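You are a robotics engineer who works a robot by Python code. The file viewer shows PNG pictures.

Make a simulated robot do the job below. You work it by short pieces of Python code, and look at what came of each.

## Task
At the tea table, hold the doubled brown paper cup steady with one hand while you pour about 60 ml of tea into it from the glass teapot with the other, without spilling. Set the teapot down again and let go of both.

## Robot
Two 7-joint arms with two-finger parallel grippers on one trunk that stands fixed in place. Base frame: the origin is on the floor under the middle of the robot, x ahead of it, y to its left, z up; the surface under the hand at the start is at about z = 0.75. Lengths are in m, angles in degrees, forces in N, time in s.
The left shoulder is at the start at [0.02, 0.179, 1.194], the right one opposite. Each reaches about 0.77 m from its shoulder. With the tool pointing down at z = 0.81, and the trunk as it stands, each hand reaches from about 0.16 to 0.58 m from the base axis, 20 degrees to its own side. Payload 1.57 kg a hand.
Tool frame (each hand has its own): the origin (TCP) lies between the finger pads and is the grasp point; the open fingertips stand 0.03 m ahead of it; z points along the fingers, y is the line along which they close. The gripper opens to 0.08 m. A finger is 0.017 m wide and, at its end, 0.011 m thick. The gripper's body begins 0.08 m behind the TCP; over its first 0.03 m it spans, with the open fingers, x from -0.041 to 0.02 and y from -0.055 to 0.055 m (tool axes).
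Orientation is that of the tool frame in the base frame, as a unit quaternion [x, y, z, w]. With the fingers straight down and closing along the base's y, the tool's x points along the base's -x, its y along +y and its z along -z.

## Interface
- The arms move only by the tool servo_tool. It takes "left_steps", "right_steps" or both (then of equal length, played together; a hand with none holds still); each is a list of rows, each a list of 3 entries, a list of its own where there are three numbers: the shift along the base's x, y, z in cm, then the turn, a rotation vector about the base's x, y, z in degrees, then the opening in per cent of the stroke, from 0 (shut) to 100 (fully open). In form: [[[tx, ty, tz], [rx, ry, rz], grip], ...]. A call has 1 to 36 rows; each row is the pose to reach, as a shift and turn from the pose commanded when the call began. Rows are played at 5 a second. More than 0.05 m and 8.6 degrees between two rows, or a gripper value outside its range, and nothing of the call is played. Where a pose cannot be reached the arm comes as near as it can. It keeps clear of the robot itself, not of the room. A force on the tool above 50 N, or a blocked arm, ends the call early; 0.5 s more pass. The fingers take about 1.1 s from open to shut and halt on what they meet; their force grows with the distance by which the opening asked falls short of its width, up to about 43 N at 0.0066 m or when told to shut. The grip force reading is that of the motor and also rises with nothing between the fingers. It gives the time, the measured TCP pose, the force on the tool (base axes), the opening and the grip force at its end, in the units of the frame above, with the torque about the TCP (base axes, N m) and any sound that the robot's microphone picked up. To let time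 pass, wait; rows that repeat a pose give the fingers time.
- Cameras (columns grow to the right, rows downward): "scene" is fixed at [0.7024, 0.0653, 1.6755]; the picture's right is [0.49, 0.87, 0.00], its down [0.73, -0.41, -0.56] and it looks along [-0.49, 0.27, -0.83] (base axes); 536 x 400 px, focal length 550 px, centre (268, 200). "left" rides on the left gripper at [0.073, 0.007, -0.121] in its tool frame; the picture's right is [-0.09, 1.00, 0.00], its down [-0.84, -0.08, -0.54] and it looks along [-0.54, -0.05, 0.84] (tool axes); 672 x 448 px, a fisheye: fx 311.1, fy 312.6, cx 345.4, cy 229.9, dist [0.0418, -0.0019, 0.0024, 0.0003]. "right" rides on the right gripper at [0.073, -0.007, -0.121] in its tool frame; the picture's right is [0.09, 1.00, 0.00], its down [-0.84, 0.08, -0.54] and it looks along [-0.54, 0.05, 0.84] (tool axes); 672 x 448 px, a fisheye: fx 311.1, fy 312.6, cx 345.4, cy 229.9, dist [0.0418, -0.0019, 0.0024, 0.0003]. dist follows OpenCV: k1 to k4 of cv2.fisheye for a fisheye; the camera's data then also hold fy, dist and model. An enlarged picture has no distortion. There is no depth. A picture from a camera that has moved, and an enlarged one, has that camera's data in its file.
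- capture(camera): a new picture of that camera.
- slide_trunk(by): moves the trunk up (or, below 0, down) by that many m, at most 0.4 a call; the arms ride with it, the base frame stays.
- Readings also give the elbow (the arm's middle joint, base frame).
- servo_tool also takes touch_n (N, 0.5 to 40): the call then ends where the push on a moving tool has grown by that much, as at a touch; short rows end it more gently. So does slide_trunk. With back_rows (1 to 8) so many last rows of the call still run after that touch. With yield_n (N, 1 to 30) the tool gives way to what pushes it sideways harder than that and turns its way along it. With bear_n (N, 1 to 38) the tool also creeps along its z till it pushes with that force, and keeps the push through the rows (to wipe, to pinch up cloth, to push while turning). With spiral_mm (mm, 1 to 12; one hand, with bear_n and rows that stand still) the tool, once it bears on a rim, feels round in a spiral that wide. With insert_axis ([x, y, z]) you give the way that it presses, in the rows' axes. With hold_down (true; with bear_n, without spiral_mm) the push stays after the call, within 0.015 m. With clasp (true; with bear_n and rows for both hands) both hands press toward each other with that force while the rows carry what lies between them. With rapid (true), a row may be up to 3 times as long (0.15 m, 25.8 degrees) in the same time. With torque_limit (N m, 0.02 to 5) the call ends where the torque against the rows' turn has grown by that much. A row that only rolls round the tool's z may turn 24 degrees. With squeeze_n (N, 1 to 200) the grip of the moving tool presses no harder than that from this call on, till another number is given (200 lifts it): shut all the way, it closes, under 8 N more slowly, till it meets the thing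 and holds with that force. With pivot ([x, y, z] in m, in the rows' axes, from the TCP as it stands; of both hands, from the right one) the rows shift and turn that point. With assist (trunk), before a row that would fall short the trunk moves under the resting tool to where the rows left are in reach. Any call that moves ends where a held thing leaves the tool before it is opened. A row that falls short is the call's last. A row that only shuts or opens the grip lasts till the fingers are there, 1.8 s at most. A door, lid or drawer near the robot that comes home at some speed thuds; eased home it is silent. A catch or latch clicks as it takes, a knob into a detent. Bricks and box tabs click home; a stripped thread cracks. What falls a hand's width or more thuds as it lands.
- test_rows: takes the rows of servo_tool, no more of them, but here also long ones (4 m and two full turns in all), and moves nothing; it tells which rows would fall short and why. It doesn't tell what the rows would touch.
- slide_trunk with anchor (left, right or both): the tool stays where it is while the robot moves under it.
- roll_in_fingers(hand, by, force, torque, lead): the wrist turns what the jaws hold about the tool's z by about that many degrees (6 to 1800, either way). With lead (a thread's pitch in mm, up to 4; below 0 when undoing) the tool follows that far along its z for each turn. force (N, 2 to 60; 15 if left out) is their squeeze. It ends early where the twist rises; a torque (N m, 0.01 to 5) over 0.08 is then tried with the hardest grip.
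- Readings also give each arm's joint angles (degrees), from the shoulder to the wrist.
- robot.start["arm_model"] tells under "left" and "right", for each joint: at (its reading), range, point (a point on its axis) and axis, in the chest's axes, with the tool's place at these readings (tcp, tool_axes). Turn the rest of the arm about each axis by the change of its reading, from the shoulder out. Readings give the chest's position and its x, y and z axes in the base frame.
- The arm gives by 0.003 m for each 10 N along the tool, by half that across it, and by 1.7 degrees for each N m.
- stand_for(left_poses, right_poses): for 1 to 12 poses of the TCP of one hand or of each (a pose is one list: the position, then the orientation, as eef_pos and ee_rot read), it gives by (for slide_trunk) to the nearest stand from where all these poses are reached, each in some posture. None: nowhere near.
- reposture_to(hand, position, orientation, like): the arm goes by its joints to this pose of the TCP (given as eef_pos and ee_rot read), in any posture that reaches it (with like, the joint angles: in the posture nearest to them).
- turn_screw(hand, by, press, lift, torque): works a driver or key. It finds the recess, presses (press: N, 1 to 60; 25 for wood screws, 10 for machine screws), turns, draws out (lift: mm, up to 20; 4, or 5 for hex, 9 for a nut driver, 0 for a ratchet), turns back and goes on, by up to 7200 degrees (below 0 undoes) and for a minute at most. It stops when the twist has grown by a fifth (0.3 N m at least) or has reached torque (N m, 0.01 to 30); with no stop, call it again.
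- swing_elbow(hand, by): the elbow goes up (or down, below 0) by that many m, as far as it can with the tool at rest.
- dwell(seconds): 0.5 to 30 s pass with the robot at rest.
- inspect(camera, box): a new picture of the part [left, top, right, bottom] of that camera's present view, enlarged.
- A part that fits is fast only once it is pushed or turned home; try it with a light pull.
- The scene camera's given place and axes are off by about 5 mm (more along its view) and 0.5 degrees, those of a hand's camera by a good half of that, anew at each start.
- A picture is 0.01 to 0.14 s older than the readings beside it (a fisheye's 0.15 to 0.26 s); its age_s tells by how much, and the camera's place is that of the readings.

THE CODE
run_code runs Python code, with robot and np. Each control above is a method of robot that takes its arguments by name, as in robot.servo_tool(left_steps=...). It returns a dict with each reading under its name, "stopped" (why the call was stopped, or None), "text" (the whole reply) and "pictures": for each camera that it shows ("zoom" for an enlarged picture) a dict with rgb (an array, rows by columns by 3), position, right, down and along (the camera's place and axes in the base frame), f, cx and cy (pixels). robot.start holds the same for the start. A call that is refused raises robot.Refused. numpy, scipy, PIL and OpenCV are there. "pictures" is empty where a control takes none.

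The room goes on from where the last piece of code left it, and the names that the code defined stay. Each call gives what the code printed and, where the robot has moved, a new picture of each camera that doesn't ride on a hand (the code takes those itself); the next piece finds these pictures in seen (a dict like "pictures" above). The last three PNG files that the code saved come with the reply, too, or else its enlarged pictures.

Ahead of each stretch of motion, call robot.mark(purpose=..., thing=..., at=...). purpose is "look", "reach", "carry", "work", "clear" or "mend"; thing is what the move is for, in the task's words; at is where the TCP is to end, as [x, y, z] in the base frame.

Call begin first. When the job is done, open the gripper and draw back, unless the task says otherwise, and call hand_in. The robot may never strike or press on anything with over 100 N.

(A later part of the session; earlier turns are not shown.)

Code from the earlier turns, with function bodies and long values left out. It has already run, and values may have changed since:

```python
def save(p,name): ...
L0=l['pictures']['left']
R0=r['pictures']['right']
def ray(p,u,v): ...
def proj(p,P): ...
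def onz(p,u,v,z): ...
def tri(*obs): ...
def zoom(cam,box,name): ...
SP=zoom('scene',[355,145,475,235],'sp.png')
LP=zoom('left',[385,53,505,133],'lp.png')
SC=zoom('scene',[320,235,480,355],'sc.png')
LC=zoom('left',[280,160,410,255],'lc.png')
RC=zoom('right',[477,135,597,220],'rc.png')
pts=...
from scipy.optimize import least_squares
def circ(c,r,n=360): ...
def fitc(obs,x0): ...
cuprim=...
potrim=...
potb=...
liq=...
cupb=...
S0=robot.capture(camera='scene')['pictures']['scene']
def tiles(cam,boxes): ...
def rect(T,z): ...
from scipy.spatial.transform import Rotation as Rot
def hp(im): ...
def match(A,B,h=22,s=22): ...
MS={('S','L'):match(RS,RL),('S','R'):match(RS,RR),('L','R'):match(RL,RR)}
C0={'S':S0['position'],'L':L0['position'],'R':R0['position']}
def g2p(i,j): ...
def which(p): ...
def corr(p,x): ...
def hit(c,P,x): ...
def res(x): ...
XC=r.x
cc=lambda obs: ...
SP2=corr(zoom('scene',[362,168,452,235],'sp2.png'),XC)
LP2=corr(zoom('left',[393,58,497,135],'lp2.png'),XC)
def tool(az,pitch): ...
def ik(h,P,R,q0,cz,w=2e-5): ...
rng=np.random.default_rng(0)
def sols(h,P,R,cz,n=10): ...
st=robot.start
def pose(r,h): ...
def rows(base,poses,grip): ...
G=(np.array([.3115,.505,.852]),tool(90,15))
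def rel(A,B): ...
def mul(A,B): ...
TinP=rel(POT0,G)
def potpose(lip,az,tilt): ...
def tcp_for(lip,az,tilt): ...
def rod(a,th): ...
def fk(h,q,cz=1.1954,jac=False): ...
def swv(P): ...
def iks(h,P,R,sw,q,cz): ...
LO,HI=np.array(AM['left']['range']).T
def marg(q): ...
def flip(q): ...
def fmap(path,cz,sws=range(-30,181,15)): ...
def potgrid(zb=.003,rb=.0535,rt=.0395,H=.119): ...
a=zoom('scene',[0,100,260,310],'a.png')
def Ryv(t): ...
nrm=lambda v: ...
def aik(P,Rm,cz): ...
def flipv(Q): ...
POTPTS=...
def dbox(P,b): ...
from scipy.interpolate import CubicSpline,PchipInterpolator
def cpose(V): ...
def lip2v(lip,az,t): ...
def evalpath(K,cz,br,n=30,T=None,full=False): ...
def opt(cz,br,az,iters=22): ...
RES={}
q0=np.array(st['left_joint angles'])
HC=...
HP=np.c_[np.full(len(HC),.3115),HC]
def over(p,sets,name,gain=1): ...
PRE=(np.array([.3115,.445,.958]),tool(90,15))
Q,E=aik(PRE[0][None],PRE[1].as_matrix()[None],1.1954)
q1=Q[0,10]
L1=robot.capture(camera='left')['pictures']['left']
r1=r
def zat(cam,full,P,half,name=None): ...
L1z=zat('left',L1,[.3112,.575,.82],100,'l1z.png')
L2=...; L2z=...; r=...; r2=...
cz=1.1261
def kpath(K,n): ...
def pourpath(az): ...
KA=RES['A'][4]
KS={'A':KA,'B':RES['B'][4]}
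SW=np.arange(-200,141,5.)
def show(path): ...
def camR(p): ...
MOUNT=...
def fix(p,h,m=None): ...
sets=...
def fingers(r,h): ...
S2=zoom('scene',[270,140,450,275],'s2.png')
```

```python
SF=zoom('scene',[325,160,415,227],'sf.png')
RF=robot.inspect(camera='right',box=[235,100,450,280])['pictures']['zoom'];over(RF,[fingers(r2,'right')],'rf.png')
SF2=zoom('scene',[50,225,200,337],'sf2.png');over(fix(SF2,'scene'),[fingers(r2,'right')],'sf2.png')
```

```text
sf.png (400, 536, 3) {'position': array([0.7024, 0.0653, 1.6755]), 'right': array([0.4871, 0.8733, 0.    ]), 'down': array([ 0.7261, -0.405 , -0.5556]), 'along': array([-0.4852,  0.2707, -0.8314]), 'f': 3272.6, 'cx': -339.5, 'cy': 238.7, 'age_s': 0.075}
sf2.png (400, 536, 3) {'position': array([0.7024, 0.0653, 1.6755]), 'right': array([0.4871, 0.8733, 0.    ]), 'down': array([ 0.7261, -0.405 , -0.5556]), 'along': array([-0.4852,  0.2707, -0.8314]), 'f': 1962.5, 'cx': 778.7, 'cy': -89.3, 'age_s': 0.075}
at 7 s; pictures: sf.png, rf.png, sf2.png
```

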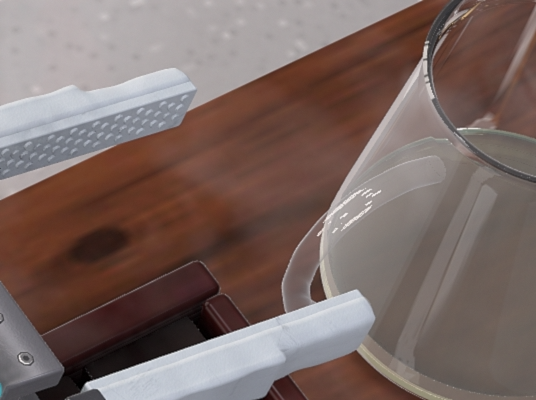

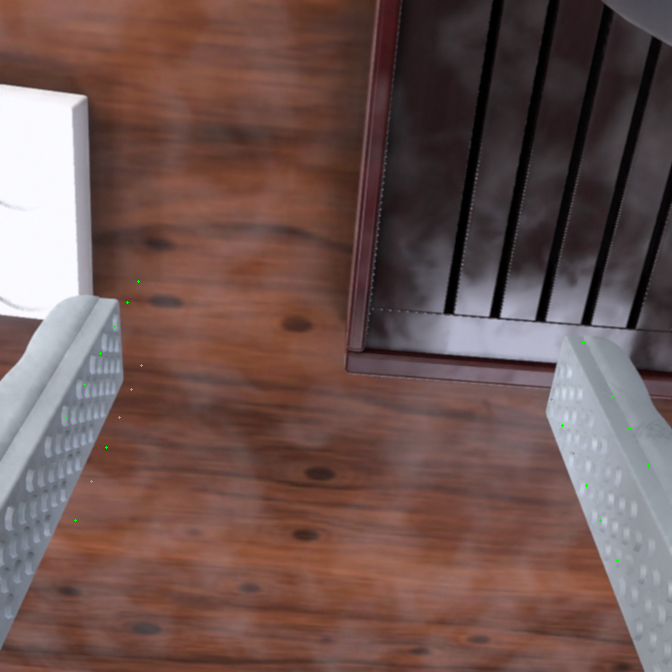

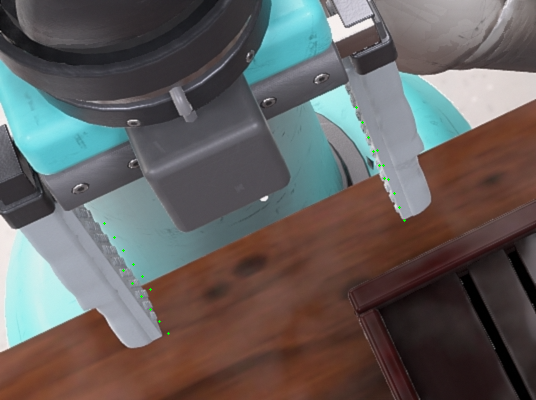

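```python
def intool(p,r,h):
    P,R=pose(r,h);q=dict(p);q['position']=R.inv().apply(p['position']-P)
    for n in('right','down','along'):q[n]=R.inv().apply(np.array(p[n]))
    return q
a_=intool(fix(a,'scene'),st,'right');b_=intool(fix(SF2,'scene'),r2,'right')
for u1,u2 in(((128,253),(143,172)),((202,221),(262,120)),((216,268),(290,185)),((150,295),(182,232)),((89,268),(80,188)),((234,206),(321,78))):
    print(tri((a_,*u1),(b_,*u2)))
P,R=pose(r2,'left')
S3=zoom('scene',[245,155,395,267],'s3.png')
over(fix(S3,'scene'),[P+R.apply([[.073,.007,-.121]]),P+R.apply([[x,0,-.121] for x in np.arange(-.08,.061,.01)]),P+R.apply([[0,0,z] for z in np.arange(-.21,.031,.01)])],'s3.png')
R2=robot.capture(camera='right')['pictures']['right'];save(R2,'r2.png')
P,R=pose(r2,'right')
S4=zoom('scene',[10,150,210,300],'s4.png')
over(fix(S4,'scene'),[P+R.apply([[.073,-.007,-.121]]),P+R.apply([[x,0,-.121] for x in np.arange(-.08,.061,.01)]),P+R.apply([[0,0,z] for z in np.arange(-.21,.031,.01)])],'s4.png')
```

```text
(array([-0.0342, -0.0156, -0.1085]), [np.float64(0.0015168691363590752), np.float64(0.0015168691363590709)])
(array([-0.041 ,  0.0164, -0.1183]), [np.float64(0.0019102802284316123), np.float64(0.0019102802284316032)])
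(array([-0.0383,  0.0143, -0.0772]), [np.float64(0.0007097993049979347), np.float64(0.0007097993049979325)])
(array([-0.0375, -0.0157, -0.0776]), [np.float64(0.0006515108743370249), np.float64(0.0006515108743370076)])
(array([-0.0163, -0.0344, -0.0847]), [np.float64(0.0007804697642203371), np.float64(0.000780469764220337)])
(array([-0.0159,  0.033 , -0.084 ]), [np.float64(0.00038248641145879333), np.float64(0.00038248641145879496)])
s3.png (400, 536, 3) {'position': array([0.7024, 0.0653, 1.6755]), 'right': array([0.4871, 0.8733, 0.    ]), 'down': array([ 0.7261, -0.405 , -0.5556]), 'along': array([-0.4852,  0.2707, -0.8314]), 'f': 1962.5, 'cx': 82.3, 'cy': 160.7, 'age_s': 0.075}
s4.png (400, 536, 3) {'position': array([0.7024, 0.0653, 1.6755]), 'right': array([0.4871, 0.8733, 0.    ]), 'down': array([ 0.7261, -0.405 , -0.5556]), 'along': array([-0.4852,  0.2707, -0.8314]), 'f': 1465.3, 'cx': 689.3, 'cy': 133.3, 'age_s': 0.075}
at 7 s; pictures: s3.png, r2.png, s4.png
```

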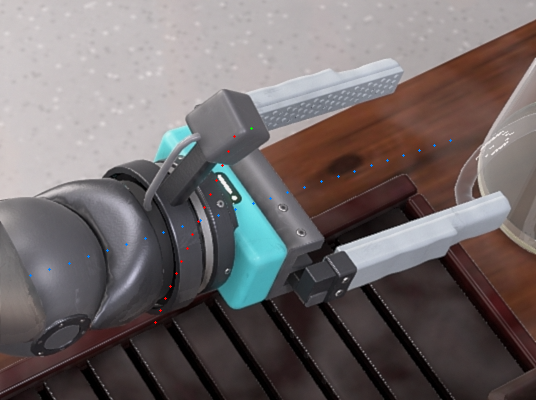

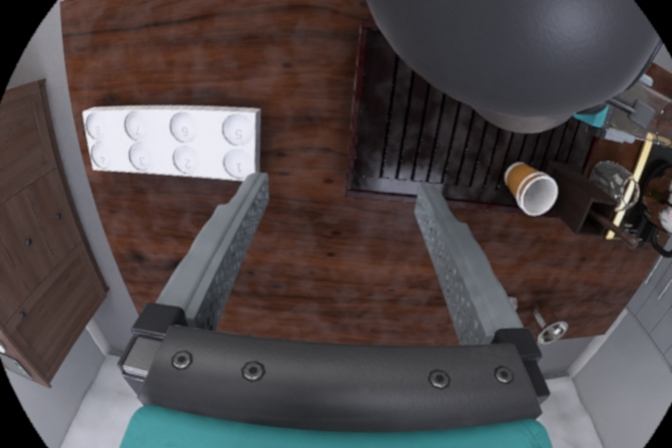

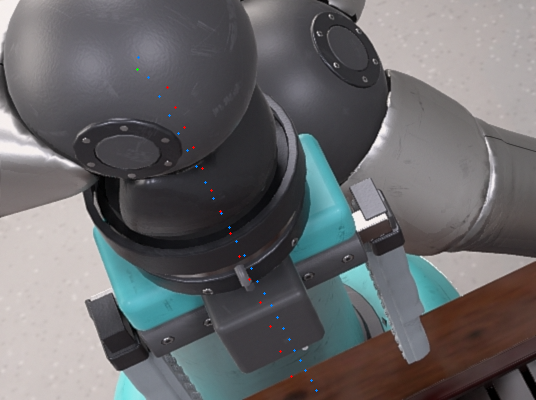

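```python
SP2r=dict(SP2);LP2r=dict(LP2)
for n in('position','right','down','along'):SP2r[n]=SP[n];LP2r[n]=LP[n]
CAMOF=lambda p:'scene' if np.linalg.norm(p['position']-S0['position'])<1e-3 else 'right' if p['position'][1]<.1 else 'left'
FO=[(L2z,r2,'left',[(1,-1,103,408),(-1,-1,119,482),(1,1,519,374),(-1,1,516,449)]),(RF,r2,'right',[(1,-1,118,299),(-1,-1,124,380),(1,1,566,336),(-1,1,546,413)]),
(SF,r2,'left',[(1,-1,197,88),(-1,-1,180,124),(1,1,358,290)]),(SF2,r2,'right',[(-1,-1,162,335),(-1,1,403,220)])]
rimo=potrim+[(L1z,[(181,240),(200,282),(245,305),(300,312),(360,306),(410,286),(445,250),(452,218)]),(L2z,[(171,228),(190,262),(235,281),(290,287),(350,281),(400,265),(438,238),(451,205)])]
rimo[1]=(LP,rimo[1][1][:-1])
PO=[pts['hA'],pts['hB'],pts['hD'],[(L2z,318,349),(L1z,323,360),(LP2r,231,413),(SP2r,217,122)],[(L2z,336,548),(L1z,339,531),(LP2r,134,375),(SP2r,141,261)],pts['gold']+[(L2z,403,334)]]
VIEWS=[L0,R0,L1,L2]
def fx(p,x):
    h=CAMOF(p);k={'scene':0,'left':6,'right':12}[h];m=x[k:k+6].copy()
    for i,v in enumerate(VIEWS):
        if np.linalg.norm(v['position']-p['position'])<2e-3:m=m+x[26+6*i:32+6*i]
    return fix(p,h,m)
def res2(x):
    out=[];B={'S':S0,'L':L0,'R':R0}
    def hit2(c,P):
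        q=fx(B[c],x);d=(P-C0[c])@camR(B[c])@camR(q).T;o=q['position'];return (o+d*((x[18]-o[2])/d[:,2])[:,None])[:,:2]
    for (a1,b1),m in MS.items(): out.append(((hit2(a1,g2p(m[:,0],m[:,1]))-hit2(b1,g2p(m[:,2],m[:,3])))/.0007).ravel())
    for o in PO:
        ob=[(fx(p,x),u,v) for p,u,v in o];P=tri(*ob)[0]
        for p,u,v in ob:
            o_,d=ray(p,u,v);out.append(np.cross(P-o_,d)/.0008)
    for p,uv in rimo:
        q=fx(p,x);out.append([(np.linalg.norm(onz(q,u,v,x[21])[:2]-x[19:21])-x[22])/.001 for u,v in uv])
    for p,rr,h,ob in FO:
        c=CAMOF(p);k={'scene':0,'left':6,'right':12}[c];q=fix(p,c,x[k:k+6]);P,R=pose(rr,h)
        for sx,sy,u,v in ob:
            o_,d=ray(q,u,v);out.append(np.cross(P+R.apply([sx*x[23],sy*x[24],x[25]])-o_,d)/(.0012 if c=='scene' else .0004))
    out+=[x[0:3]/.005,x[3:6]/.008,x[6:9]/.003,x[9:12]/.005,x[12:15]/.003,x[15:18]/.005,[(x[18]-.75)/.005,(x[23]-.0085)/.001,(x[24]-.04)/.0007,(x[25]-.03)/.002],x[26:]/np.tile([.0007]*3+[.0015]*3,4)]
    return np.concatenate(out)
x0=np.r_[MOUNT['scene'],MOUNT['left'],MOUNT['right'],.752,.311,.583,.871,.0415,.0085,.04,.03,np.zeros(24)]
s=least_squares(res2,x0,loss='soft_l1',x_scale=.003,max_nfev=25);X2=s.x
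print(X2[:18].reshape(3,6),X2[18:26],X2[26:].reshape(4,6),np.std(s.fun),sep='\n')
MOUNT={'scene':X2[:6],'left':X2[6:12],'right':X2[12:18]}
for o in PO+[pts['trayn'],pts['hb_A'],pts['stick'],[(L2z,305,140),(L1z,311,122),(SP,394,77),(LP,557,400)]]:
    P,e=tri(*[(fx(p,X2),u,v) for p,u,v in o]);print(P,np.array(e))
cc=lambda obs:[(fx(p,X2),uv) for p,uv in obs]
liq2=liq+[(L2z,[(204,480),(225,422),(270,388),(350,373),(410,385),(455,418),(472,470),(440,527),(380,555),(300,560),(240,537)]),(L1z,[(203,435),(235,372),(290,340),(380,333),(440,365),(478,440),(440,505),(380,539),(300,542),(235,510)])]
potb2=potb+[(L1z,[(197,470),(215,512),(260,550),(310,563),(390,556),(440,527),(470,490),(483,440)]),(L2z,[(198,500),(215,541),(260,572),(310,584),(385,576),(435,552),(470,515),(481,478)])]
for n,o,x0 in(('cuprim',cuprim,[.5,.35,.85,.035]),('cupb',cupb,[.48,.34,.8,.025]),('potrim',rimo,[.3,.59,.85,.04]),('potb',potb2,[.3,.59,.76,.05]),('liq',liq2,[.3,.59,.77,.05])): print(n,fitc(cc(o),x0))
```

```text
[[-0.0062 -0.0001 -0.0046 -0.0037 -0.0054 -0.0016]
 [ 0.0042 -0.0016  0.0016 -0.0012 -0.0026 -0.0054]
 [ 0.0027 -0.0028  0.0024  0.0013 -0.0032  0.0042]]
[0.7494 0.3114 0.5865 0.8681 0.0418 0.0082 0.0405 0.0295]
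[[-0.0011  0.0003  0.0001 -0.0003 -0.0012 -0.0004]
 [ 0.0003 -0.0001 -0.0002  0.0001 -0.0001  0.0004]
 [-0.0009 -0.0022  0.      0.0011 -0.0008 -0.0002]
 [ 0.0001  0.0008  0.0002 -0.0011  0.0005 -0.0001]]
0.5849137620373934
[0.4506 0.3937 0.9216] [0.0008 0.0002 0.0007]
[0.4507 0.4549 0.9208] [0.0005 0.0004 0.0002]
[0.5122 0.3932 0.9229] [0.0004 0.0004 0.0005]
[0.3118 0.5458 0.8476] [0.0003 0.0003 0.0014 0.0009]
[0.3111 0.5325 0.7759] [0.0005 0.0001 0.0012 0.0006]
[0.3452 0.6734 0.759 ] [0.0008 0.0006 0.0011 0.0013]
[0.2834 0.4809 0.8063] [0.0003 0.001  0.0011]
[0.4417 0.3843 0.8075] [0.0001 0.0001]
[0.4849 0.4601 0.9788] [0.0013 0.0013]
[0.3108 0.6435 0.8646] [0.0013 0.0005 0.0012 0.0007]
cuprim (array([0.4795, 0.3346, 0.8761, 0.0328]), np.float64(0.0007415414205593083))
cupb (array([0.4799, 0.3348, 0.805 , 0.0241]), np.float64(0.0001907829522871529))
potrim (array([0.3114, 0.5863, 0.8682, 0.0417]), np.float64(0.0006351277698653966))
potb (array([0.3113, 0.5865, 0.7573, 0.0558]), np.float64(0.0004191203137721477))
liq (array([0.3115, 0.5861, 0.7666, 0.0527]), np.float64(0.0011706712592017689))
at 7 s; pictures: none, as the robot has not moved
```

```python
np.set_printoptions(precision=3,suppress=True,linewidth=170)
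POT0=(np.array([.3114,.5864,.75]),Rot.from_euler('z',90,degrees=True));LIP=np.array([.0575,0,.114])
G=(np.array([.3114,.5085,.8503]),tool(90,13));TinP=rel(POT0,G)
CUP=np.array([.4797,.3347,.876])
BOX={'tray':([.283,.05,.7],[.547,.482,.808]),'holder':([.45,.393,.7],[.513,.456,.923]),'stick':([.473,.43,.7],[.497,.472,.99]),'jar':([.41,.55,.7],[.51,.65,.86]),'kettle':([.29,.72,.7],[.6,.9,1.0])}
HB=[([-.0085,.028,-.08],[.0085,.045,.03]),([-.0085,-.045,-.08],[.0085,-.028,.03]),([-.041,-.06,-.125],[.02,.06,-.065]),([.04,-.025,-.16],[.105,.012,-.108]),([-.05,-.05,-.26],[.05,.05,-.125])]
def rgrasp(az,pitch=15,back=.012,z=.841):
    R=tool(az,pitch);return np.r_[CUP[:2],z]-R.apply([0,0,back]),R
for azr in (62,70):
  Pr,Rr=rgrasp(azr)
  for az in(-10,-4,2,8):
    o=[]
    for t in(55,65,75,82):
        d=np.array([np.cos(np.radians(az)),np.sin(np.radians(az)),0]);p,R=potpose(CUP-.01*d+[0,0,.025],az,t);PP=p+R.apply(POTPTS)
        o.append([dbox(PP,BOX['holder']).min(),min(dbox(Rr.inv().apply(PP-Pr),b_).min() for b_ in HB)])
    print(azr,az,np.array(o).T.ravel())
SW=np.arange(-180,-69,5.)
def opt(cz,az,iters=25):
    A=np.array([.3114,.5864,.87,90,0]);B=lip2v([.466,.335,.93],az,52)
    mu=np.array([A+(B-A)*s for s in(.25,.5,.75)]);sd=np.tile([.03,.04,.03,15,10],(3,1)).astype(float);best=(-1e9,)
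    for it in range(iters):
        X=mu+sd*rng.standard_normal((70,3,5));X[...,4]=np.clip(X[...,4],0,42);sc=[]
        for x in X:
            K=np.vstack([A,x,B]);m,cl,ln=evalpath(K,cz,'A');s=min(m,20)-2000*max(0,.028-cl[:-3].min())-50*ln;sc.append(s)
            if s>best[0]:best=(s,m,cl.min(),ln,K)
        el=X[np.argsort(sc)[-10:]];sd=.7*np.sqrt(((el-mu)**2).mean(0))+.3*sd;mu=el.mean(0)
    return best
def pourpath(az): return [tcp_for([.468,.335,.91],az,60),tcp_for([.469,.335,.9],az,70),tcp_for([.469,.335,.895],az,80),tcp_for([.469,.335,.895],az,86)]
for az in(-6,):
    b=opt(cz,az);print(np.array(b[:4]));print(b[4]);K=b[4]
    path=[G]+kpath(K,9)+pourpath(az);path=path+path[-2::-1]
    print(robot.test_rows(left_steps=rows(pose(r,'left'),path,50))['text'])
SW=np.arange(-200,141,5.);show(path[:14])
```

```text
62 -10 [0.014 0.015 0.017 0.016 0.014 0.019 0.027 0.032]
62 -4 [0.02  0.019 0.02  0.021 0.007 0.011 0.02  0.027]
62 2 [ 0.025  0.024  0.023  0.024 -0.001  0.003  0.013  0.021]
62 8 [ 0.028  0.028  0.028  0.027 -0.009 -0.002  0.008  0.012]
70 -10 [0.014 0.015 0.017 0.016 0.021 0.027 0.035 0.041]
70 -4 [0.02  0.019 0.02  0.021 0.015 0.022 0.03  0.034]
70 2 [0.025 0.024 0.023 0.024 0.01  0.014 0.022 0.029]
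70 8 [0.028 0.028 0.028 0.027 0.002 0.006 0.015 0.023]
[-10.908   7.401   0.029   0.366]
[[ 0.311  0.586  0.87  90.     0.   ]
 [ 0.325  0.555  0.899 66.895 19.597]
 [ 0.343  0.484  0.933 45.067 33.235]
 [ 0.359  0.411  0.952 19.038 40.154]
 [ 0.381  0.344  0.936 -6.    52.   ]]
every row is in reach
-200      -150      -100      -50       0         50        100       
33333333333333++++222222222222222++################+++6666666666+++33 A 1 [ 88. -15. 138. 104.  96. -33.   8.] [0.305 0.121 1.097]
3333333333333+++22222222222222222++#############+++666666666666663333 A 2 [102. -16. 139. 113.  87. -34.   8.] [0.303 0.119 1.164]
33333333333++##++222222222222277777+#############++++++++++++33333333 A 3 [116. -11. 138. 128.  40. -33.  36.] [0.29  0.14  1.232]
3333333+++#####+++22222222222+++#++77777+######+++++######11111111133 A 4 [131.  -4. 135. 134.  10. -36.  40.] [0.254 0.179 1.302]
11++++#########++++222222++++#######++77766666666+++####+111111111111 A 5 [155.   9. 139. 136.  10. -29.   9.] [0.16  0.244 1.374]
1111++########++++22222+++++##++666666666666666666++####1111111111111 A 6 [161.   5. 135. 135. -21. -18.  28.] [0.133 0.223 1.392]
11111++######++++++22+++++#+666666666666666666666++####11111111111111 A 7 [158.  -4. 129. 135. -70. -27.  69.] [0.146 0.183 1.39 ]
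111111++#####+++++22++++++66666666666666666666666+#####11111111111111 A 8 [156.  -7. 125. 132. -88. -38.  77.] [0.155 0.165 1.385]
11111++######++++22222+++666666666666666666666666++####+1111111111111 A 9 [ 155.   -7.  128.  127. -102.  -42.   82.] [0.159 0.165 1.383]
353333++#####+++2222222226666666666666666666666666+######111111111111 A 10 [ 149.  -10.  131.  120. -110.  -49.   85.] [0.184 0.151 1.367]
3353333++####+++22222222226666666666666666666666666++######+333333333 A 11 [ 146.   -9.  135.  111. -123.  -50.  101.] [0.198 0.155 1.357]
333333333+####++++2222222+666666666666666666666666666++#######3333333 A 12 [ 139.   -9.  134.   97. -134.  -60.  116.] [0.224 0.152 1.333]
333333333++#####++++++++++66666666666666666666666666666++##+++++73333 A 13 [ 131.   -8.  132.   80. -141.  -73.  127.] [0.253 0.158 1.302]
3333333333+############++66666666666666666666666666666666++++77777773 A 14 [ 124.   -7.  129.   68. -142.  -83.  132.] [0.271 0.165 1.275]
333333333333377777772222222222222++################+++6655555566+++33 B 1 [  93.   -9.  145.  104.  -91.   42. -171.] [0.311 0.148 1.119]
333333333337777777272222222222222++#############+++666666555666663333 B 2 [  99.  -19.  135.  113.  -91.   29. -172.] [0.302 0.105 1.151]
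33333333333++##++255522222222222++###############++555555555+33333333 B 3 [ 116.  -11.  138.  128. -140.   33. -144.] [0.29  0.14  1.232]
3333377+++5555555+22222222222+++#########++5555555555555++11111111133 B 4 [ 140.    6.  142.  134. -157.   40. -163.] [0.223 0.227 1.331]
11++775555+####++++222222++++#######+++5555555555+++####+111111111111 B 5 [ 139.   -6.  128.  136.  156.   32. -124.] [0.226 0.17  1.333]
111155+#######++++22222+++++##++666666665566666666++####1111111111111 B 6 [ 158.    2.  133.  135.  148.   20. -139.] [0.147 0.208 1.388]
11111++######++++++22+++++#+666666666666666666666++####11111111111111 B 7 [ 158.   -4.  129.  135.  110.   27. -111.] [0.146 0.183 1.39 ]
111111++#####+++++22++++++66666666666666666666666+#####11111111111111 B 8 [ 156.   -7.  125.  132.   92.   38. -103.] [0.155 0.165 1.385]
11111++######++++22222+++666666666666666666666666++####+1111111111111 B 9 [155.  -7. 128. 127.  78.  42. -98.] [0.159 0.165 1.383]
333333++#####+++2222222226666666666666666666666666+######111111111111 B 10 [149. -10. 131. 120.  70.  49. -95.] [0.184 0.151 1.367]
3333333++####+++22222222226666666666666666666666666++######+333333333 B 11 [146.  -9. 135. 111.  57.  50. -79.] [0.198 0.155 1.357]
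333333333+####++++2222222+666666666666666666666666666++#######3333333 B 12 [139.  -9. 134.  97.  46.  60. -64.] [0.224 0.152 1.333]
333333333++#####++++++++++66666666666666666666666666666++#######+3333 B 13 [131.  -8. 132.  80.  39.  73. -53.] [0.253 0.158 1.302]
3333333333+############++66666666666666666666666666666666++######+333 B 14 [124.  -7. 129.  68.  38.  83. -48.] [0.271 0.165 1.275]
at 7 s; pictures: scene
```

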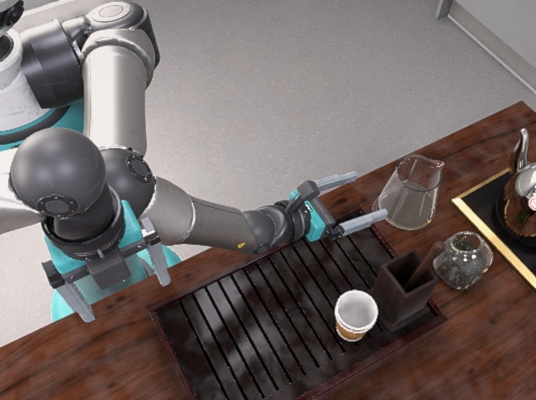

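```python
from scipy.spatial.transform import Slerp
def ease(n,a=.25):
    t=(np.arange(n*20)+.5)/(n*20);v=np.minimum(1,np.minimum(t,1-t)/a);v=np.sin(v*np.pi/2)**2;s=np.cumsum(v)/v.sum();return np.clip(s[19::20],0,1)
def bez(P,s):
    P=[np.array(p,float) for p in P]
    while len(P)>1:P=[a*(1-s)+b*s for a,b in zip(P,P[1:])]
    return P[0]
def seg(A,B,n,via=(),a=.25):
    sl=Slerp([0,1],Rot.concatenate([A[1],B[1]]));return [(bez([A[0],*via,B[0]],s),sl(s)) for s in ease(n,a)]
KC=K.copy();ok=0
for i in range(8):
    K2=KC+rng.standard_normal(KC.shape)*[.004,.004,.004,2,2];path=[G]+kpath(K2,13)+pourpath(-5);path=path+path[-2::-1]
    t=robot.test_rows(left_steps=rows(pose(r,'left'),path,50))['text'];print(t[:150])
RG=rgrasp(72);RPRE=(RG[0]-RG[1].apply([0,0,.075]),RG[1])
n=26
rp=seg(pose(r,'right'),RPRE,n,via=[[.48,.03,1.06],[.47,.15,.90]])
lp=seg(pose(r,'left'),G,n,via=[G[0]-G[1].apply([0,0,.04])],a=.4)
HPTS=np.array([[x,y,z] for lo,hi in HB for x in np.linspace(lo[0],hi[0],3) for y in np.linspace(lo[1],hi[1],3) for z in np.linspace(lo[2],hi[2],3)])
def dseg(P,A,B):
    A,B=np.array(A),np.array(B);t=np.clip((P-A)@(B-A)/((B-A)@(B-A)),0,1);return np.linalg.norm(P-A-t[:,None]*(B-A),axis=1).min()
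for (p,R),(pl,Rl),s_ in list(zip(rp,lp,ease(n,.4)))[::2]:
    PP=p+R.apply(HPTS);el=np.array([.295,.079,1.155])*(1-s_)+s_*np.array([.30,.09,1.09])
    print(p,round(dseg(PP,el,pl-Rl.apply([0,0,.21])),3),round(PP[:,2].min(),3))
print(robot.test_rows(left_steps=rows(pose(r,'left'),lp,50),right_steps=rows(pose(r,'right'),rp,100))['text'])
```

```text
every row is in reach
every row is in reach
left hand would fall short: row 9 (row 9: joint 1 at its end (1 is at the shoulder); short by 0.003 m and 1.0 degrees; another posture of the arm reac
every row is in reach
every row is in reach
every row is in reach
every row is in reach
every row is in reach
[0.399 0.039 1.125] 0.083 1.095
[0.405 0.038 1.12 ] 0.082 1.088
[0.419 0.04  1.104] 0.081 1.069
[0.436 0.047 1.078] 0.086 1.039
[0.449 0.061 1.048] 0.087 1.006
[0.458 0.08  1.016] 0.089 0.973
[0.463 0.104 0.984] 0.096 0.941
[0.465 0.132 0.952] 0.103 0.912
[0.464 0.162 0.922] 0.106 0.887
[0.462 0.194 0.897] 0.107 0.867
[0.458 0.225 0.877] 0.101 0.854
[0.455 0.247 0.866] 0.092 0.843
[0.454 0.254 0.864] 0.088 0.841
every row is in reach
at 7 s; pictures: scene
```

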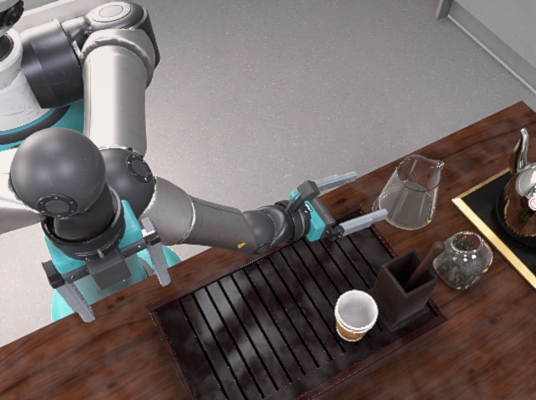

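```python
np.set_printoptions(precision=4,suppress=True,linewidth=170)
rp=seg(pose(r,'right'),RPRE,n,via=[[.495,.02,1.07],[.475,.14,.90]])
gl=100-55*ease(n,.4)
lr,rr=rows(pose(r,'left'),lp,gl),rows(pose(r,'right'),rp,100)
t=robot.test_rows(left_steps=lr,right_steps=rr)['text'];print(t)
assert t.startswith('every')
robot.mark(purpose='reach',thing='teapot handle (left hand) and paper cup (right hand)',at=G[0].tolist())
r=r3=robot.servo_tool(left_steps=lr,right_steps=rr);print(r['text'])
L3=robot.capture(camera='left')['pictures']['left'];R3=robot.capture(camera='right')['pictures']['right']
L3z=zat('left',L3,[.3112,.565,.825],120);R3z=zat('right',R3,CUP-[0,0,.032],75)
HP=np.c_[np.full(len(HC),.3114),HC+[.003,-.003]]
over(fix(L3z,'left'),[HP,circ([.3114,.5864,.868],.0417,40),fingers(r,'left')],'l3.png')
over(fix(R3z,'right'),[circ(CUP,.033,30),circ([*CUP[:2],.805],.024,30)],'r3.png')
S3=zoom('scene',[325,145,455,242],'s3.png')
```

```text
every row is in reach
clock: 12.7
left_eef_pos: [0.3095, 0.5084, 0.849]
left_ee_rot: [0.552, 0.555, 0.44, -0.44]
left_force: [-0.1, 0.0, -0.5]
left_wrist_torque: [-0.01, 0.0, 0.0]
left_finger_gap: 0.037
left_grip_force: 0.0
left_joint angles: [89.5, -14.4, 139.2, 104.4, 93.6, -34.6, 9.3]
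left_elbow: [0.3037, 0.1264, 1.0988]
right_eef_pos: [0.4531, 0.2515, 0.864]
right_ee_rot: [0.641, 0.468, 0.492, -0.358]
right_force: [0.2, -1.6, 0.1]
right_wrist_torque: [-0.01, 0.01, -0.04]
right_finger_gap: 0.0801
right_grip_force: 0.1
right_joint angles: [63.7, 4.8, -94.1, 71.6, -65.3, 2.2, -48.7]
right_elbow: [0.2778, -0.1738, 0.9931]
left joints allow a turn about the tool's z of: [180.0, -170.0]
right joints allow a turn about the tool's z of: [360.0, -220.0]
trunk travel left (down, up): [-0.177, 0.393]
chest position: [0.0007, 0.0001, 1.1247]
chest axes: [[1.0, 0.0, 0.0], [0.0, 1.0, 0.0], [0.0, 0.0, 1.0]]
s3.png (400, 536, 3) {'position': array([0.7024, 0.0653, 1.6755]), 'right': array([0.4871, 0.8733, 0.    ]), 'down': array([ 0.7261, -0.405 , -0.5556]), 'along': array([-0.4852,  0.2707, -0.8314]), 'f': 2265.6, 'cx': -235.0, 'cy': 226.8, 'age_s': 0.062}
at 13 s; pictures: scene, l3.png, r3.png, s3.png
```

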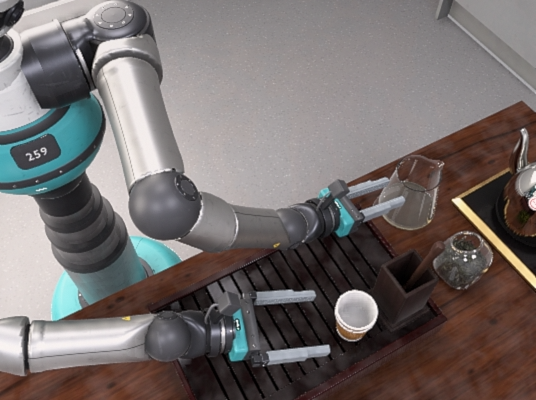

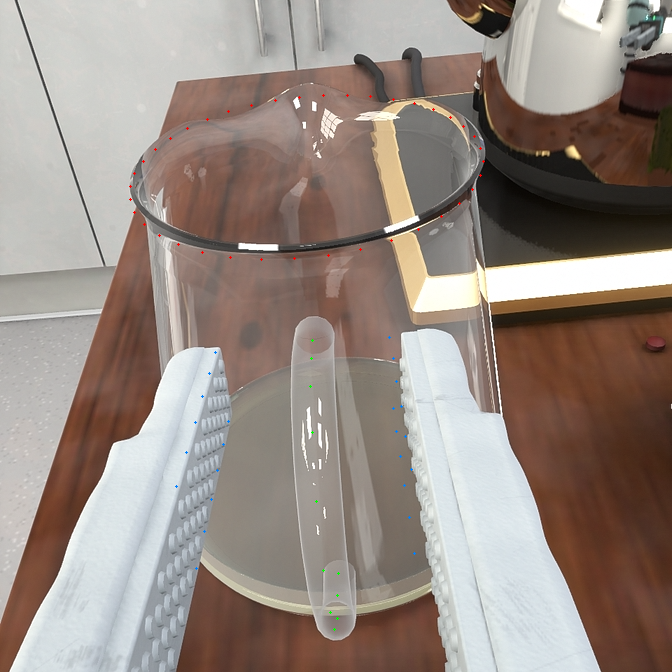

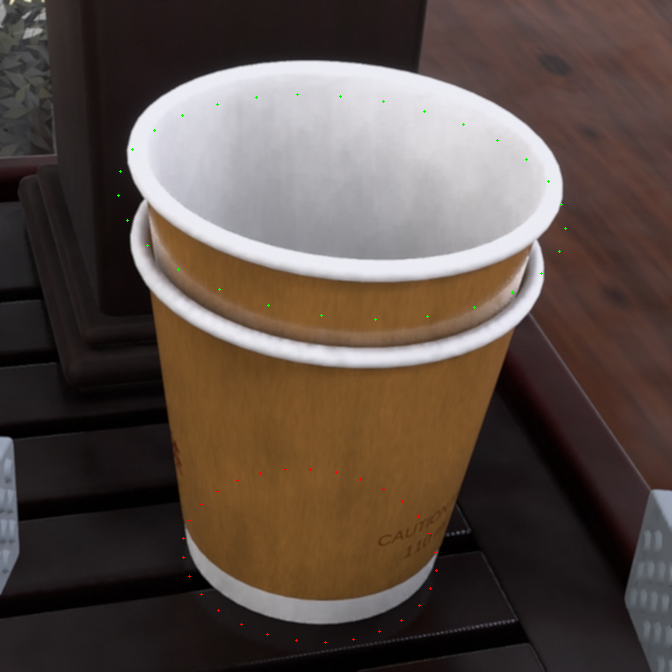

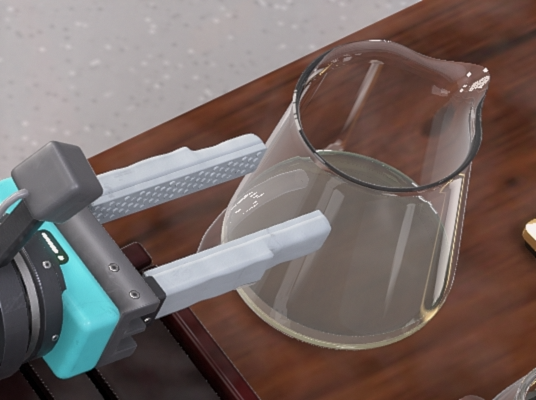

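```python
SC3=zoom('scene',[312,282,402,349],'sc3.png')
top=[(R3z,[(127,155),(145,108),(200,75),(300,60),(400,69),(490,101),(545,146),(563,190),(545,236),(480,270),(380,281),(280,268),(200,237),(145,198)]),
(SC,[(52,245),(118,185),(193,258),(72,203),(172,208)]),(LC,[(72,365),(165,450),(100,425),(235,424)]),(RC,[(277,335),(165,435),(240,406)])]
low=[(R3z,[(131,235),(150,287),(200,328),(280,358),(360,367),(450,358),(515,326),(543,275)]),(LC,[(170,268)]),(RC,[(98,372),(128,309),(200,277)])]
bot=cupb+[(R3z,[(187,550),(215,590),(270,618),(330,625),(390,612),(430,580)])]
def torus_res(p,uv,c,R):
    C=circ(c,R,1440);o=[]
    for u,v in uv:
        o_,d=ray(p,u,v);dist=np.linalg.norm(np.cross(C-o_,d),axis=1).min()
        sg=np.sign(np.linalg.norm(onz(p,u,v,c[2])[:2]-c[:2])-R);o.append(sg*dist)
    return np.array(o)
rimo3=rimo+[(L3z,[(131,185),(150,218),(200,243),(270,252),(340,247),(410,229),(465,197),(486,155)])]
PO[3]=PO[3][:4]+[(L3z,314,335)];PO[4]=PO[4][:4]+[(L3z,338,573)]
VIEWS=[L0,R0,L1,L2,L3,R3]
CAMOF=lambda p:'scene' if np.linalg.norm(p['position']-S0['position'])<1e-3 else 'right' if p['position'][1]<.25 else 'left'
def res3(x):
    out=[];B={'S':S0,'L':L0,'R':R0};c=x[62:]
    def hit2(c,P):
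        q=fx(B[c],x);d=(P-C0[c])@camR(B[c])@camR(q).T;o=q['position'];return (o+d*((x[18]-o[2])/d[:,2])[:,None])[:,:2]
    for (a1,b1),m in MS.items(): out.append(((hit2(a1,g2p(m[:,0],m[:,1]))-hit2(b1,g2p(m[:,2],m[:,3])))/.0007).ravel())
    for o in PO:
        ob=[(fx(p,x),u,v) for p,u,v in o];P=tri(*ob)[0]
        for p,u,v in ob:
            o_,d=ray(p,u,v);out.append(np.cross(P-o_,d)/.0008)
    for p,uv in rimo3: out.append((torus_res(fx(p,x),uv,x[19:22],x[22])-.001)/.0007)
    for p,uv in top: out.append((torus_res(fx(p,x),uv,c[[0,1,2]],c[3])-.0015)/.0005)
    for p,uv in low: out.append((torus_res(fx(p,x),uv,c[[0,1,4]],c[3])-.0015)/.0005)
    for p,uv in bot: out.append((torus_res(fx(p,x),uv,c[[0,1,5]],c[6])-.0003)/.0005)
    for p,rr,h,ob in FO:
        k={'scene':0,'left':6,'right':12}[CAMOF(p)];q=fix(p,CAMOF(p),x[k:k+6]);P,R=pose(rr,h)
        for sx,sy,u,v in ob:
            o_,d=ray(q,u,v);out.append(np.cross(P+R.apply([sx*x[23],sy*x[24],x[25]])-o_,d)/(.0012 if k==0 else .0004))
    out+=[x[0:3]/.005,x[3:6]/.008,x[6:9]/.003,x[9:12]/.005,x[12:15]/.003,x[15:18]/.005,[(x[18]-.75)/.005,(x[23]-.0085)/.001,(x[24]-.04)/.0007,(x[25]-.03)/.002],x[26:62]/np.tile([.001]*3+[.002]*3,6)]
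    return np.concatenate(out)
s=least_squares(res3,np.r_[X2,np.zeros(12),.48,.335,.881,.031,.869,.805,.023],loss='soft_l1',x_scale=.003,max_nfev=10,diff_step=None);X3=s.x
print(X3[:18].reshape(3,6),X3[18:26],X3[26:62].reshape(6,6),X3[62:],np.std(s.fun),sep='\n')
for o in PO+[pts['trayn'],[(L3z,305,82),(L2z,305,140),(L1z,311,122),(SP,394,77),(LP,557,400)]]:
    P,e=tri(*[(fx(p,X3),u,v) for p,u,v in o]);print(P,np.array(e))
```

```text
sc3.png (400, 536, 3) {'position': array([0.7024, 0.0653, 1.6755]), 'right': array([0.4871, 0.8733, 0.    ]), 'down': array([ 0.7261, -0.405 , -0.5556]), 'along': array([-0.4852,  0.2707, -0.8314]), 'f': 3272.6, 'cx': -262.0, 'cy': -487.9, 'age_s': 0.062}
[[-0.0054 -0.0001 -0.0041 -0.0034 -0.0065 -0.0014]
 [ 0.004  -0.0012  0.001  -0.0008 -0.0013 -0.0052]
 [ 0.0026 -0.0025  0.0019  0.0015 -0.0029  0.004 ]]
[0.7515 0.3118 0.5854 0.8699 0.0406 0.0082 0.0405 0.0289]
[[-0.0019  0.001   0.0004 -0.0007 -0.0023 -0.0005]
 [ 0.0003  0.0001 -0.0001 -0.0003 -0.0004  0.0006]
 [-0.001  -0.0028  0.      0.0012 -0.0009 -0.0003]
 [ 0.0001  0.0002  0.0003 -0.0007  0.0008 -0.0001]
 [-0.0004  0.0003 -0.     -0.0002 -0.0001 -0.0004]
 [-0.0001  0.0016 -0.0001 -0.0002 -0.     -0.0001]]
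[0.4796 0.3339 0.8798 0.0302 0.8666 0.8073 0.0238]
0.5748217534234399
[0.4507 0.3929 0.9232] [0.0009 0.0002 0.0007]
[0.4508 0.4539 0.9224] [0.0005 0.0004 0.0002]
[0.5122 0.3923 0.9245] [0.0004 0.0004 0.0005]
[0.3119 0.5447 0.8488] [0.0001 0.0004 0.0017 0.0008 0.0007]
[0.3114 0.5313 0.778 ] [0.0005 0.0002 0.0013 0.0007 0.0002]
[0.3456 0.6718 0.7609] [0.0007 0.0006 0.001  0.0012]
[0.2839 0.4798 0.8082] [0.0003 0.001  0.0011]
[0.3111 0.6421 0.8662] [0.0004 0.0011 0.0004 0.0012 0.0004]
at 13 s; pictures: sc3.png
```

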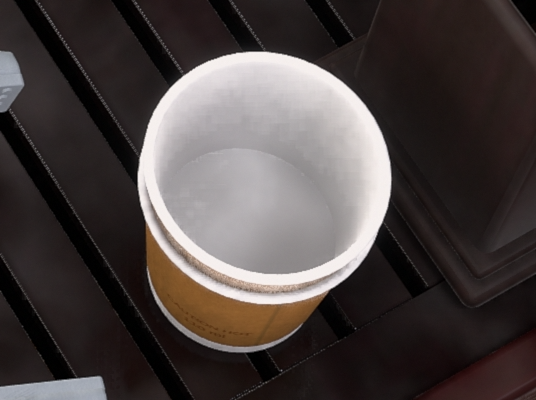

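```python
MOUNT={'scene':X3[:6],'left':X3[6:12],'right':X3[12:18]}
CUP=np.array([.4796,.3339,.8813])
RG=rgrasp(72,z=.844)
cl_=pose(r,'left');LG=(cl_[0]+[.0014,0,.0022],cl_[1])
n=11
rp=seg(pose(r,'right'),RG,n,a=.4)
lp=seg(cl_,LG,3,a=.5)+[LG]*(n-3);gl=[41,36,31,26,22,18,14,8,0,0,0]
robot.mark(purpose='reach',thing='teapot handle (left hand) and paper cup (right hand)',at=RG[0].tolist())
r=r4=robot.servo_tool(left_steps=rows(cl_,lp,gl),right_steps=rows(pose(r,'right'),rp,100));print(r['text'])
L4=robot.capture(camera='left')['pictures']['left'];R4=robot.capture(camera='right')['pictures']['right']
L4z=zat('left',L4,[.3112,.565,.825],120);R4z=zat('right',R4,CUP-[0,0,.03],130)
over(fix(L4z,'left'),[circ([.3118,.5854,.87],.0406,40)],'l3.png')
over(fix(R4z,'right'),[circ([*CUP[:2],.8798],.0302,30),circ([*CUP[:2],.8666],.0302,30),fingers(r,'right')],'r3.png')
S4=zoom('scene',[292,262,412,352],'s3.png')
```

```text
clock: 15.9
left_eef_pos: [0.3101, 0.5087, 0.8511]
left_ee_rot: [0.552, 0.555, 0.44, -0.441]
left_force: [-1.0, -0.1, -0.6]
left_wrist_torque: [0.05, -0.03, 0.09]
left_finger_gap: 0.0088
left_grip_force: 10.8
left_joint angles: [89.8, -14.3, 139.2, 104.3, 94.1, -34.6, 8.5]
left_elbow: [0.309, 0.1261, 1.1031]
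right_eef_pos: [0.4779, 0.3248, 0.846]
right_ee_rot: [0.643, 0.464, 0.494, -0.356]
right_force: [-0.8, 0.1, -0.2]
right_wrist_torque: [-0.02, 0.02, 0.03]
right_finger_gap: 0.0801
right_grip_force: 0.1
right_joint angles: [55.6, -17.8, -76.1, 36.0, -48.7, 17.2, -84.5]
right_elbow: [0.2472, -0.0605, 0.9762]
left joints allow a turn about the tool's z of: [180.0, -170.0]
right joints allow a turn about the tool's z of: [320.0, -20.0]
trunk travel left (down, up): [-0.177, 0.393]
chest position: [0.0006, 0.0001, 1.1244]
chest axes: [[1.0, 0.0, 0.0001], [0.0, 1.0, 0.0], [-0.0001, 0.0, 1.0]]
s3.png (400, 536, 3) {'position': array([0.7024, 0.0653, 1.6755]), 'right': array([0.4871, 0.8733, 0.    ]), 'down': array([ 0.7261, -0.405 , -0.5556]), 'along': array([-0.4852,  0.2707, -0.8314]), 'f': 2442.2, 'cx': -105.3, 'cy': -275.6, 'age_s': 0.083}
at 16 s; pictures: scene, l3.png, r3.png, s3.png
```

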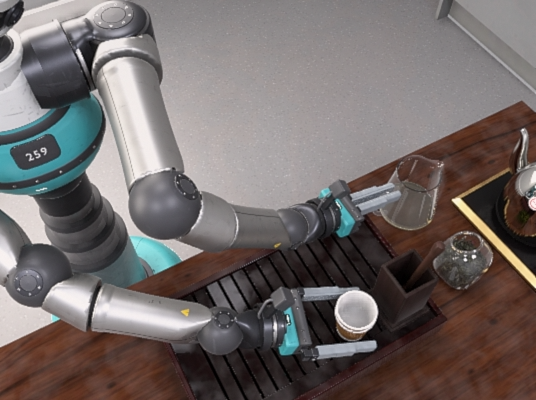

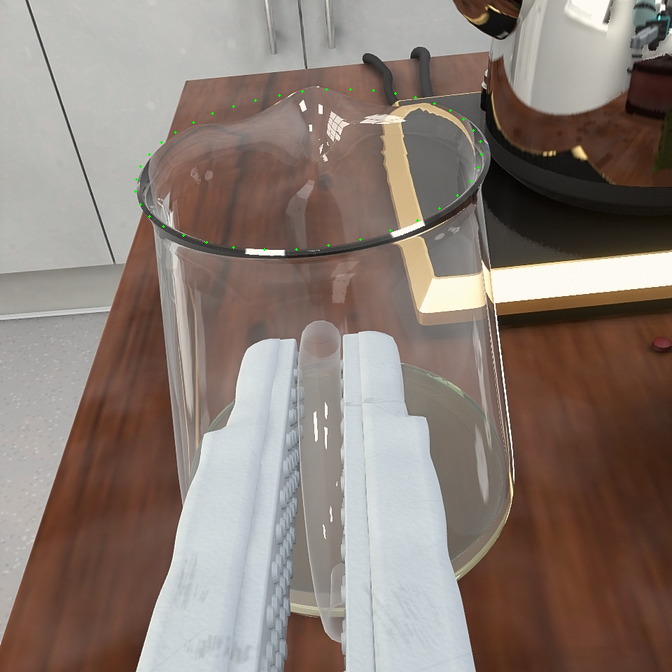

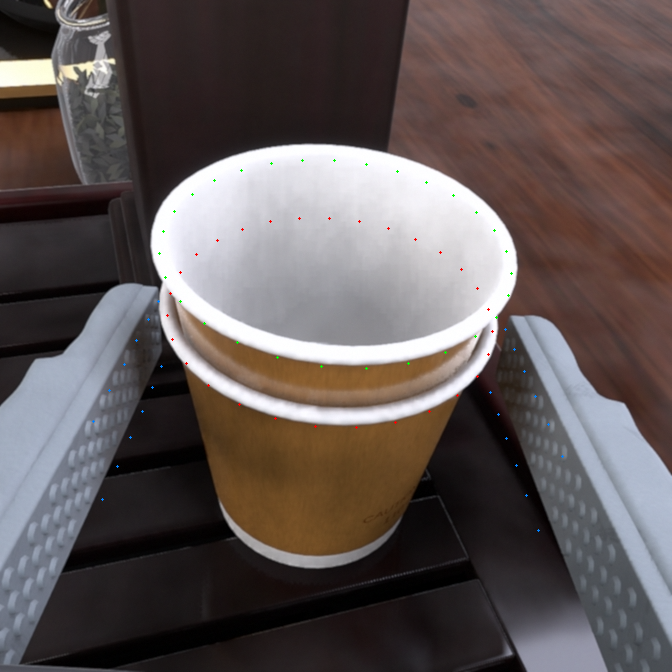

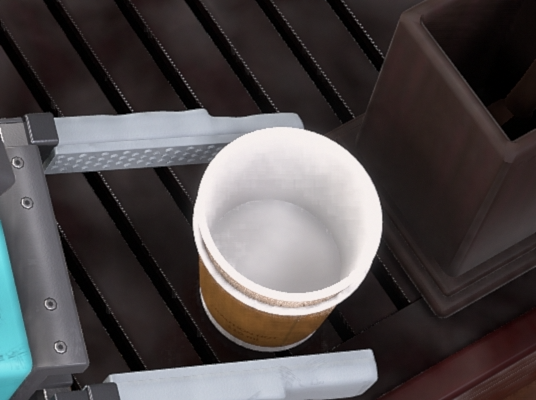

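```python
robot.mark(purpose='reach',thing='paper cup',at=RG[0].tolist())
r=r5=robot.servo_tool(right_steps=[[[-.08,.03,-.05],[0,0,0],90],[[-.08,.03,-.05],[0,0,0],80],[[-.08,.03,-.05],[0,0,0],0]],squeeze_n=4);print(r['text'])
R5=robot.capture(camera='right')['pictures']['right'];R5z=zat('right',R5,CUP-[0,0,.03],130)
over(fix(R5z,'right'),[circ([*CUP[:2],.8798],.0302,30),circ([*CUP[:2],.8666],.0302,30)],'r3.png')
S5=zoom('scene',[312,282,402,349],'s3.png')
```

```text
clock: 18.4
left_eef_pos: [0.3101, 0.5087, 0.8511]
left_ee_rot: [0.552, 0.555, 0.44, -0.441]
left_force: [-0.3, -0.2, -0.2]
left_mean force: [-0.47, -0.23, 0.31]
left_wrist_torque: [0.04, -0.03, 0.04]
left_finger_gap: 0.0088
left_grip_force: 10.8
left_joint angles: [89.8, -14.3, 139.2, 104.3, 94.1, -34.6, 8.5]
left_elbow: [0.309, 0.1261, 1.1031]
right_eef_pos: [0.4764, 0.3245, 0.8472]
right_ee_rot: [0.642, 0.465, 0.494, -0.356]
right_force: [-0.1, -0.6, -0.4]
right_mean force: [-0.08, -0.08, 0.18]
right_wrist_torque: [-0.01, -0.02, 0.01]
right_finger_gap: 0.0557
right_grip_force: 4.7
right_joint angles: [55.5, -17.3, -76.8, 37.2, -48.9, 16.6, -83.7]
right_elbow: [0.2461, -0.067, 0.9745]
right joints allow a turn about the tool's z of: [320.0, -30.0]
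trunk travel left (down, up): [-0.177, 0.393]
chest position: [0.0006, 0.0001, 1.1244]
chest axes: [[1.0, 0.0, 0.0001], [0.0, 1.0, 0.0], [-0.0001, 0.0, 1.0]]
s3.png (400, 536, 3) {'position': array([0.7024, 0.0653, 1.6755]), 'right': array([0.4871, 0.8733, 0.    ]), 'down': array([ 0.7261, -0.405 , -0.5556]), 'along': array([-0.4852,  0.2707, -0.8314]), 'f': 3272.6, 'cx': -262.0, 'cy': -487.9, 'age_s': 0.059}
at 18 s; pictures: scene, r3.png, s3.png
```

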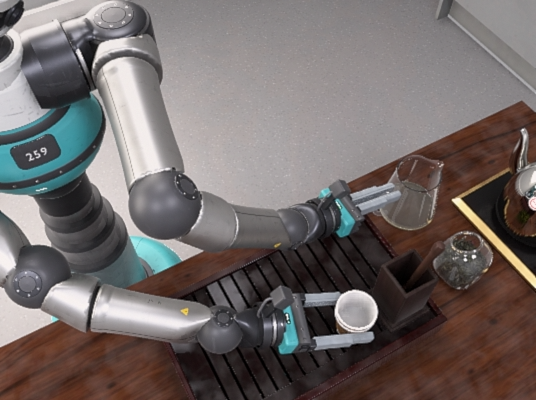

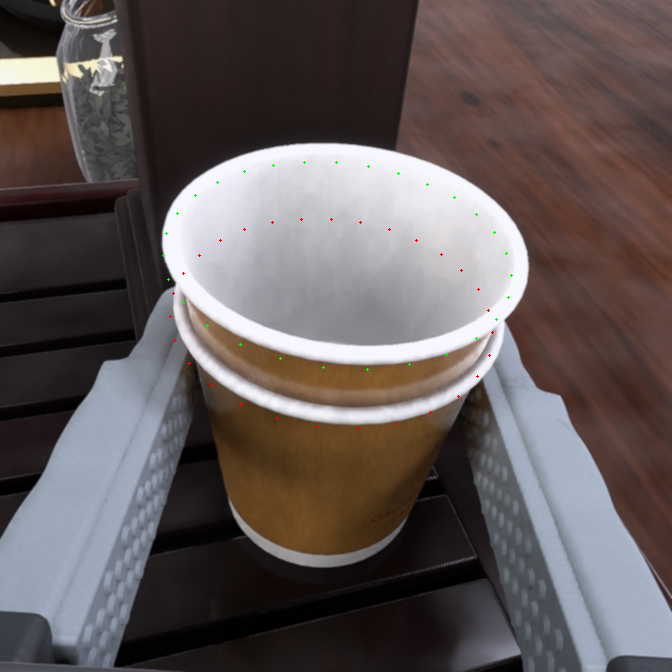

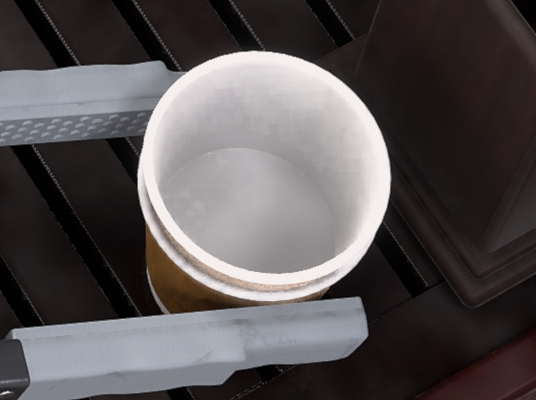

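```python
robot.mark(purpose='reach',thing='handle of the glass teapot',at=list(r['left_eef_pos']))
r=r6=robot.servo_tool(left_steps=[[[0,0,0],[0,0,0],0]]*2,squeeze_n=200);print(r['text'])
```

```text
clock: 18.9
left_eef_pos: [0.3101, 0.5087, 0.8511]
left_ee_rot: [0.552, 0.555, 0.44, -0.441]
left_force: [-0.8, -0.8, 0.6]
left_mean force: [-0.48, -0.43, -0.04]
left_wrist_torque: [0.02, 0.0, 0.08]
left_finger_gap: 0.0088
left_grip_force: 10.4
left_joint angles: [89.8, -14.3, 139.2, 104.3, 94.1, -34.6, 8.5]
left_elbow: [0.309, 0.1261, 1.1031]
right_eef_pos: [0.4765, 0.3244, 0.8471]
right_ee_rot: [0.642, 0.466, 0.492, -0.357]
right_force: [0.1, -0.2, -0.8]
right_mean force: [0.2, -0.29, -0.03]
right_wrist_torque: [0.02, 0.0, 0.03]
right_finger_gap: 0.0557
right_grip_force: 4.6
right_joint angles: [55.5, -17.3, -76.8, 37.2, -48.9, 16.6, -83.7]
right_elbow: [0.2461, -0.067, 0.9745]
left joints allow a turn about the tool's z of: [180.0, -170.0]
trunk travel left (down, up): [-0.177, 0.393]
chest position: [0.0006, 0.0001, 1.1244]
chest axes: [[1.0, 0.0, 0.0001], [0.0, 1.0, 0.0], [-0.0001, 0.0, 1.0]]
at 19 s; pictures: scene
```

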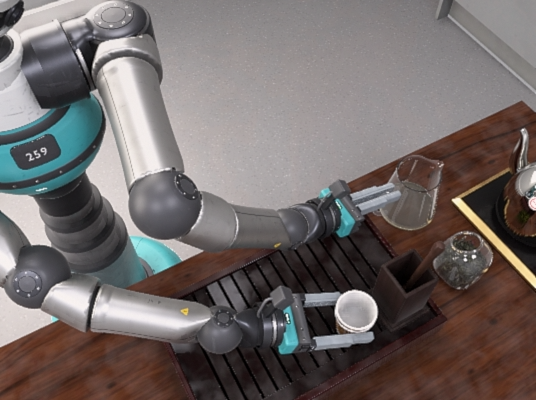

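```python
r=r6=robot.servo_tool(left_steps=[[[0,0,0],[0,0,0],5],[[0,0,0],[0,0,0],0]],squeeze_n=40);print(r['text'])
```

```text
clock: 19.7
left_eef_pos: [0.3102, 0.5086, 0.8511]
left_ee_rot: [0.554, 0.553, 0.44, -0.439]
left_force: [-0.5, 1.6, -1.0]
left_mean force: [-1.23, 1.03, -0.13]
left_wrist_torque: [0.03, 0.01, 0.12]
left_finger_gap: 0.0082
left_grip_force: 31.2
left_joint angles: [89.7, -14.5, 139.0, 104.5, 93.5, -34.4, 9.2]
left_elbow: [0.3078, 0.1234, 1.1013]
right_eef_pos: [0.4764, 0.3245, 0.8471]
right_ee_rot: [0.642, 0.466, 0.492, -0.357]
right_force: [0.4, -1.3, 0.1]
right_mean force: [0.08, 0.12, -0.05]
right_wrist_torque: [0.02, -0.01, 0.01]
right_finger_gap: 0.0557
right_grip_force: 4.6
right_joint angles: [55.5, -17.3, -76.8, 37.2, -48.9, 16.6, -83.7]
right_elbow: [0.2461, -0.067, 0.9745]
left joints allow a turn about the tool's z of: [180.0, -170.0]
trunk travel left (down, up): [-0.177, 0.393]
chest position: [0.0006, 0.0002, 1.1244]
chest axes: [[1.0, 0.0, 0.0001], [0.0, 1.0, -0.0001], [-0.0001, 0.0001, 1.0]]
at 20 s; pictures: scene
```

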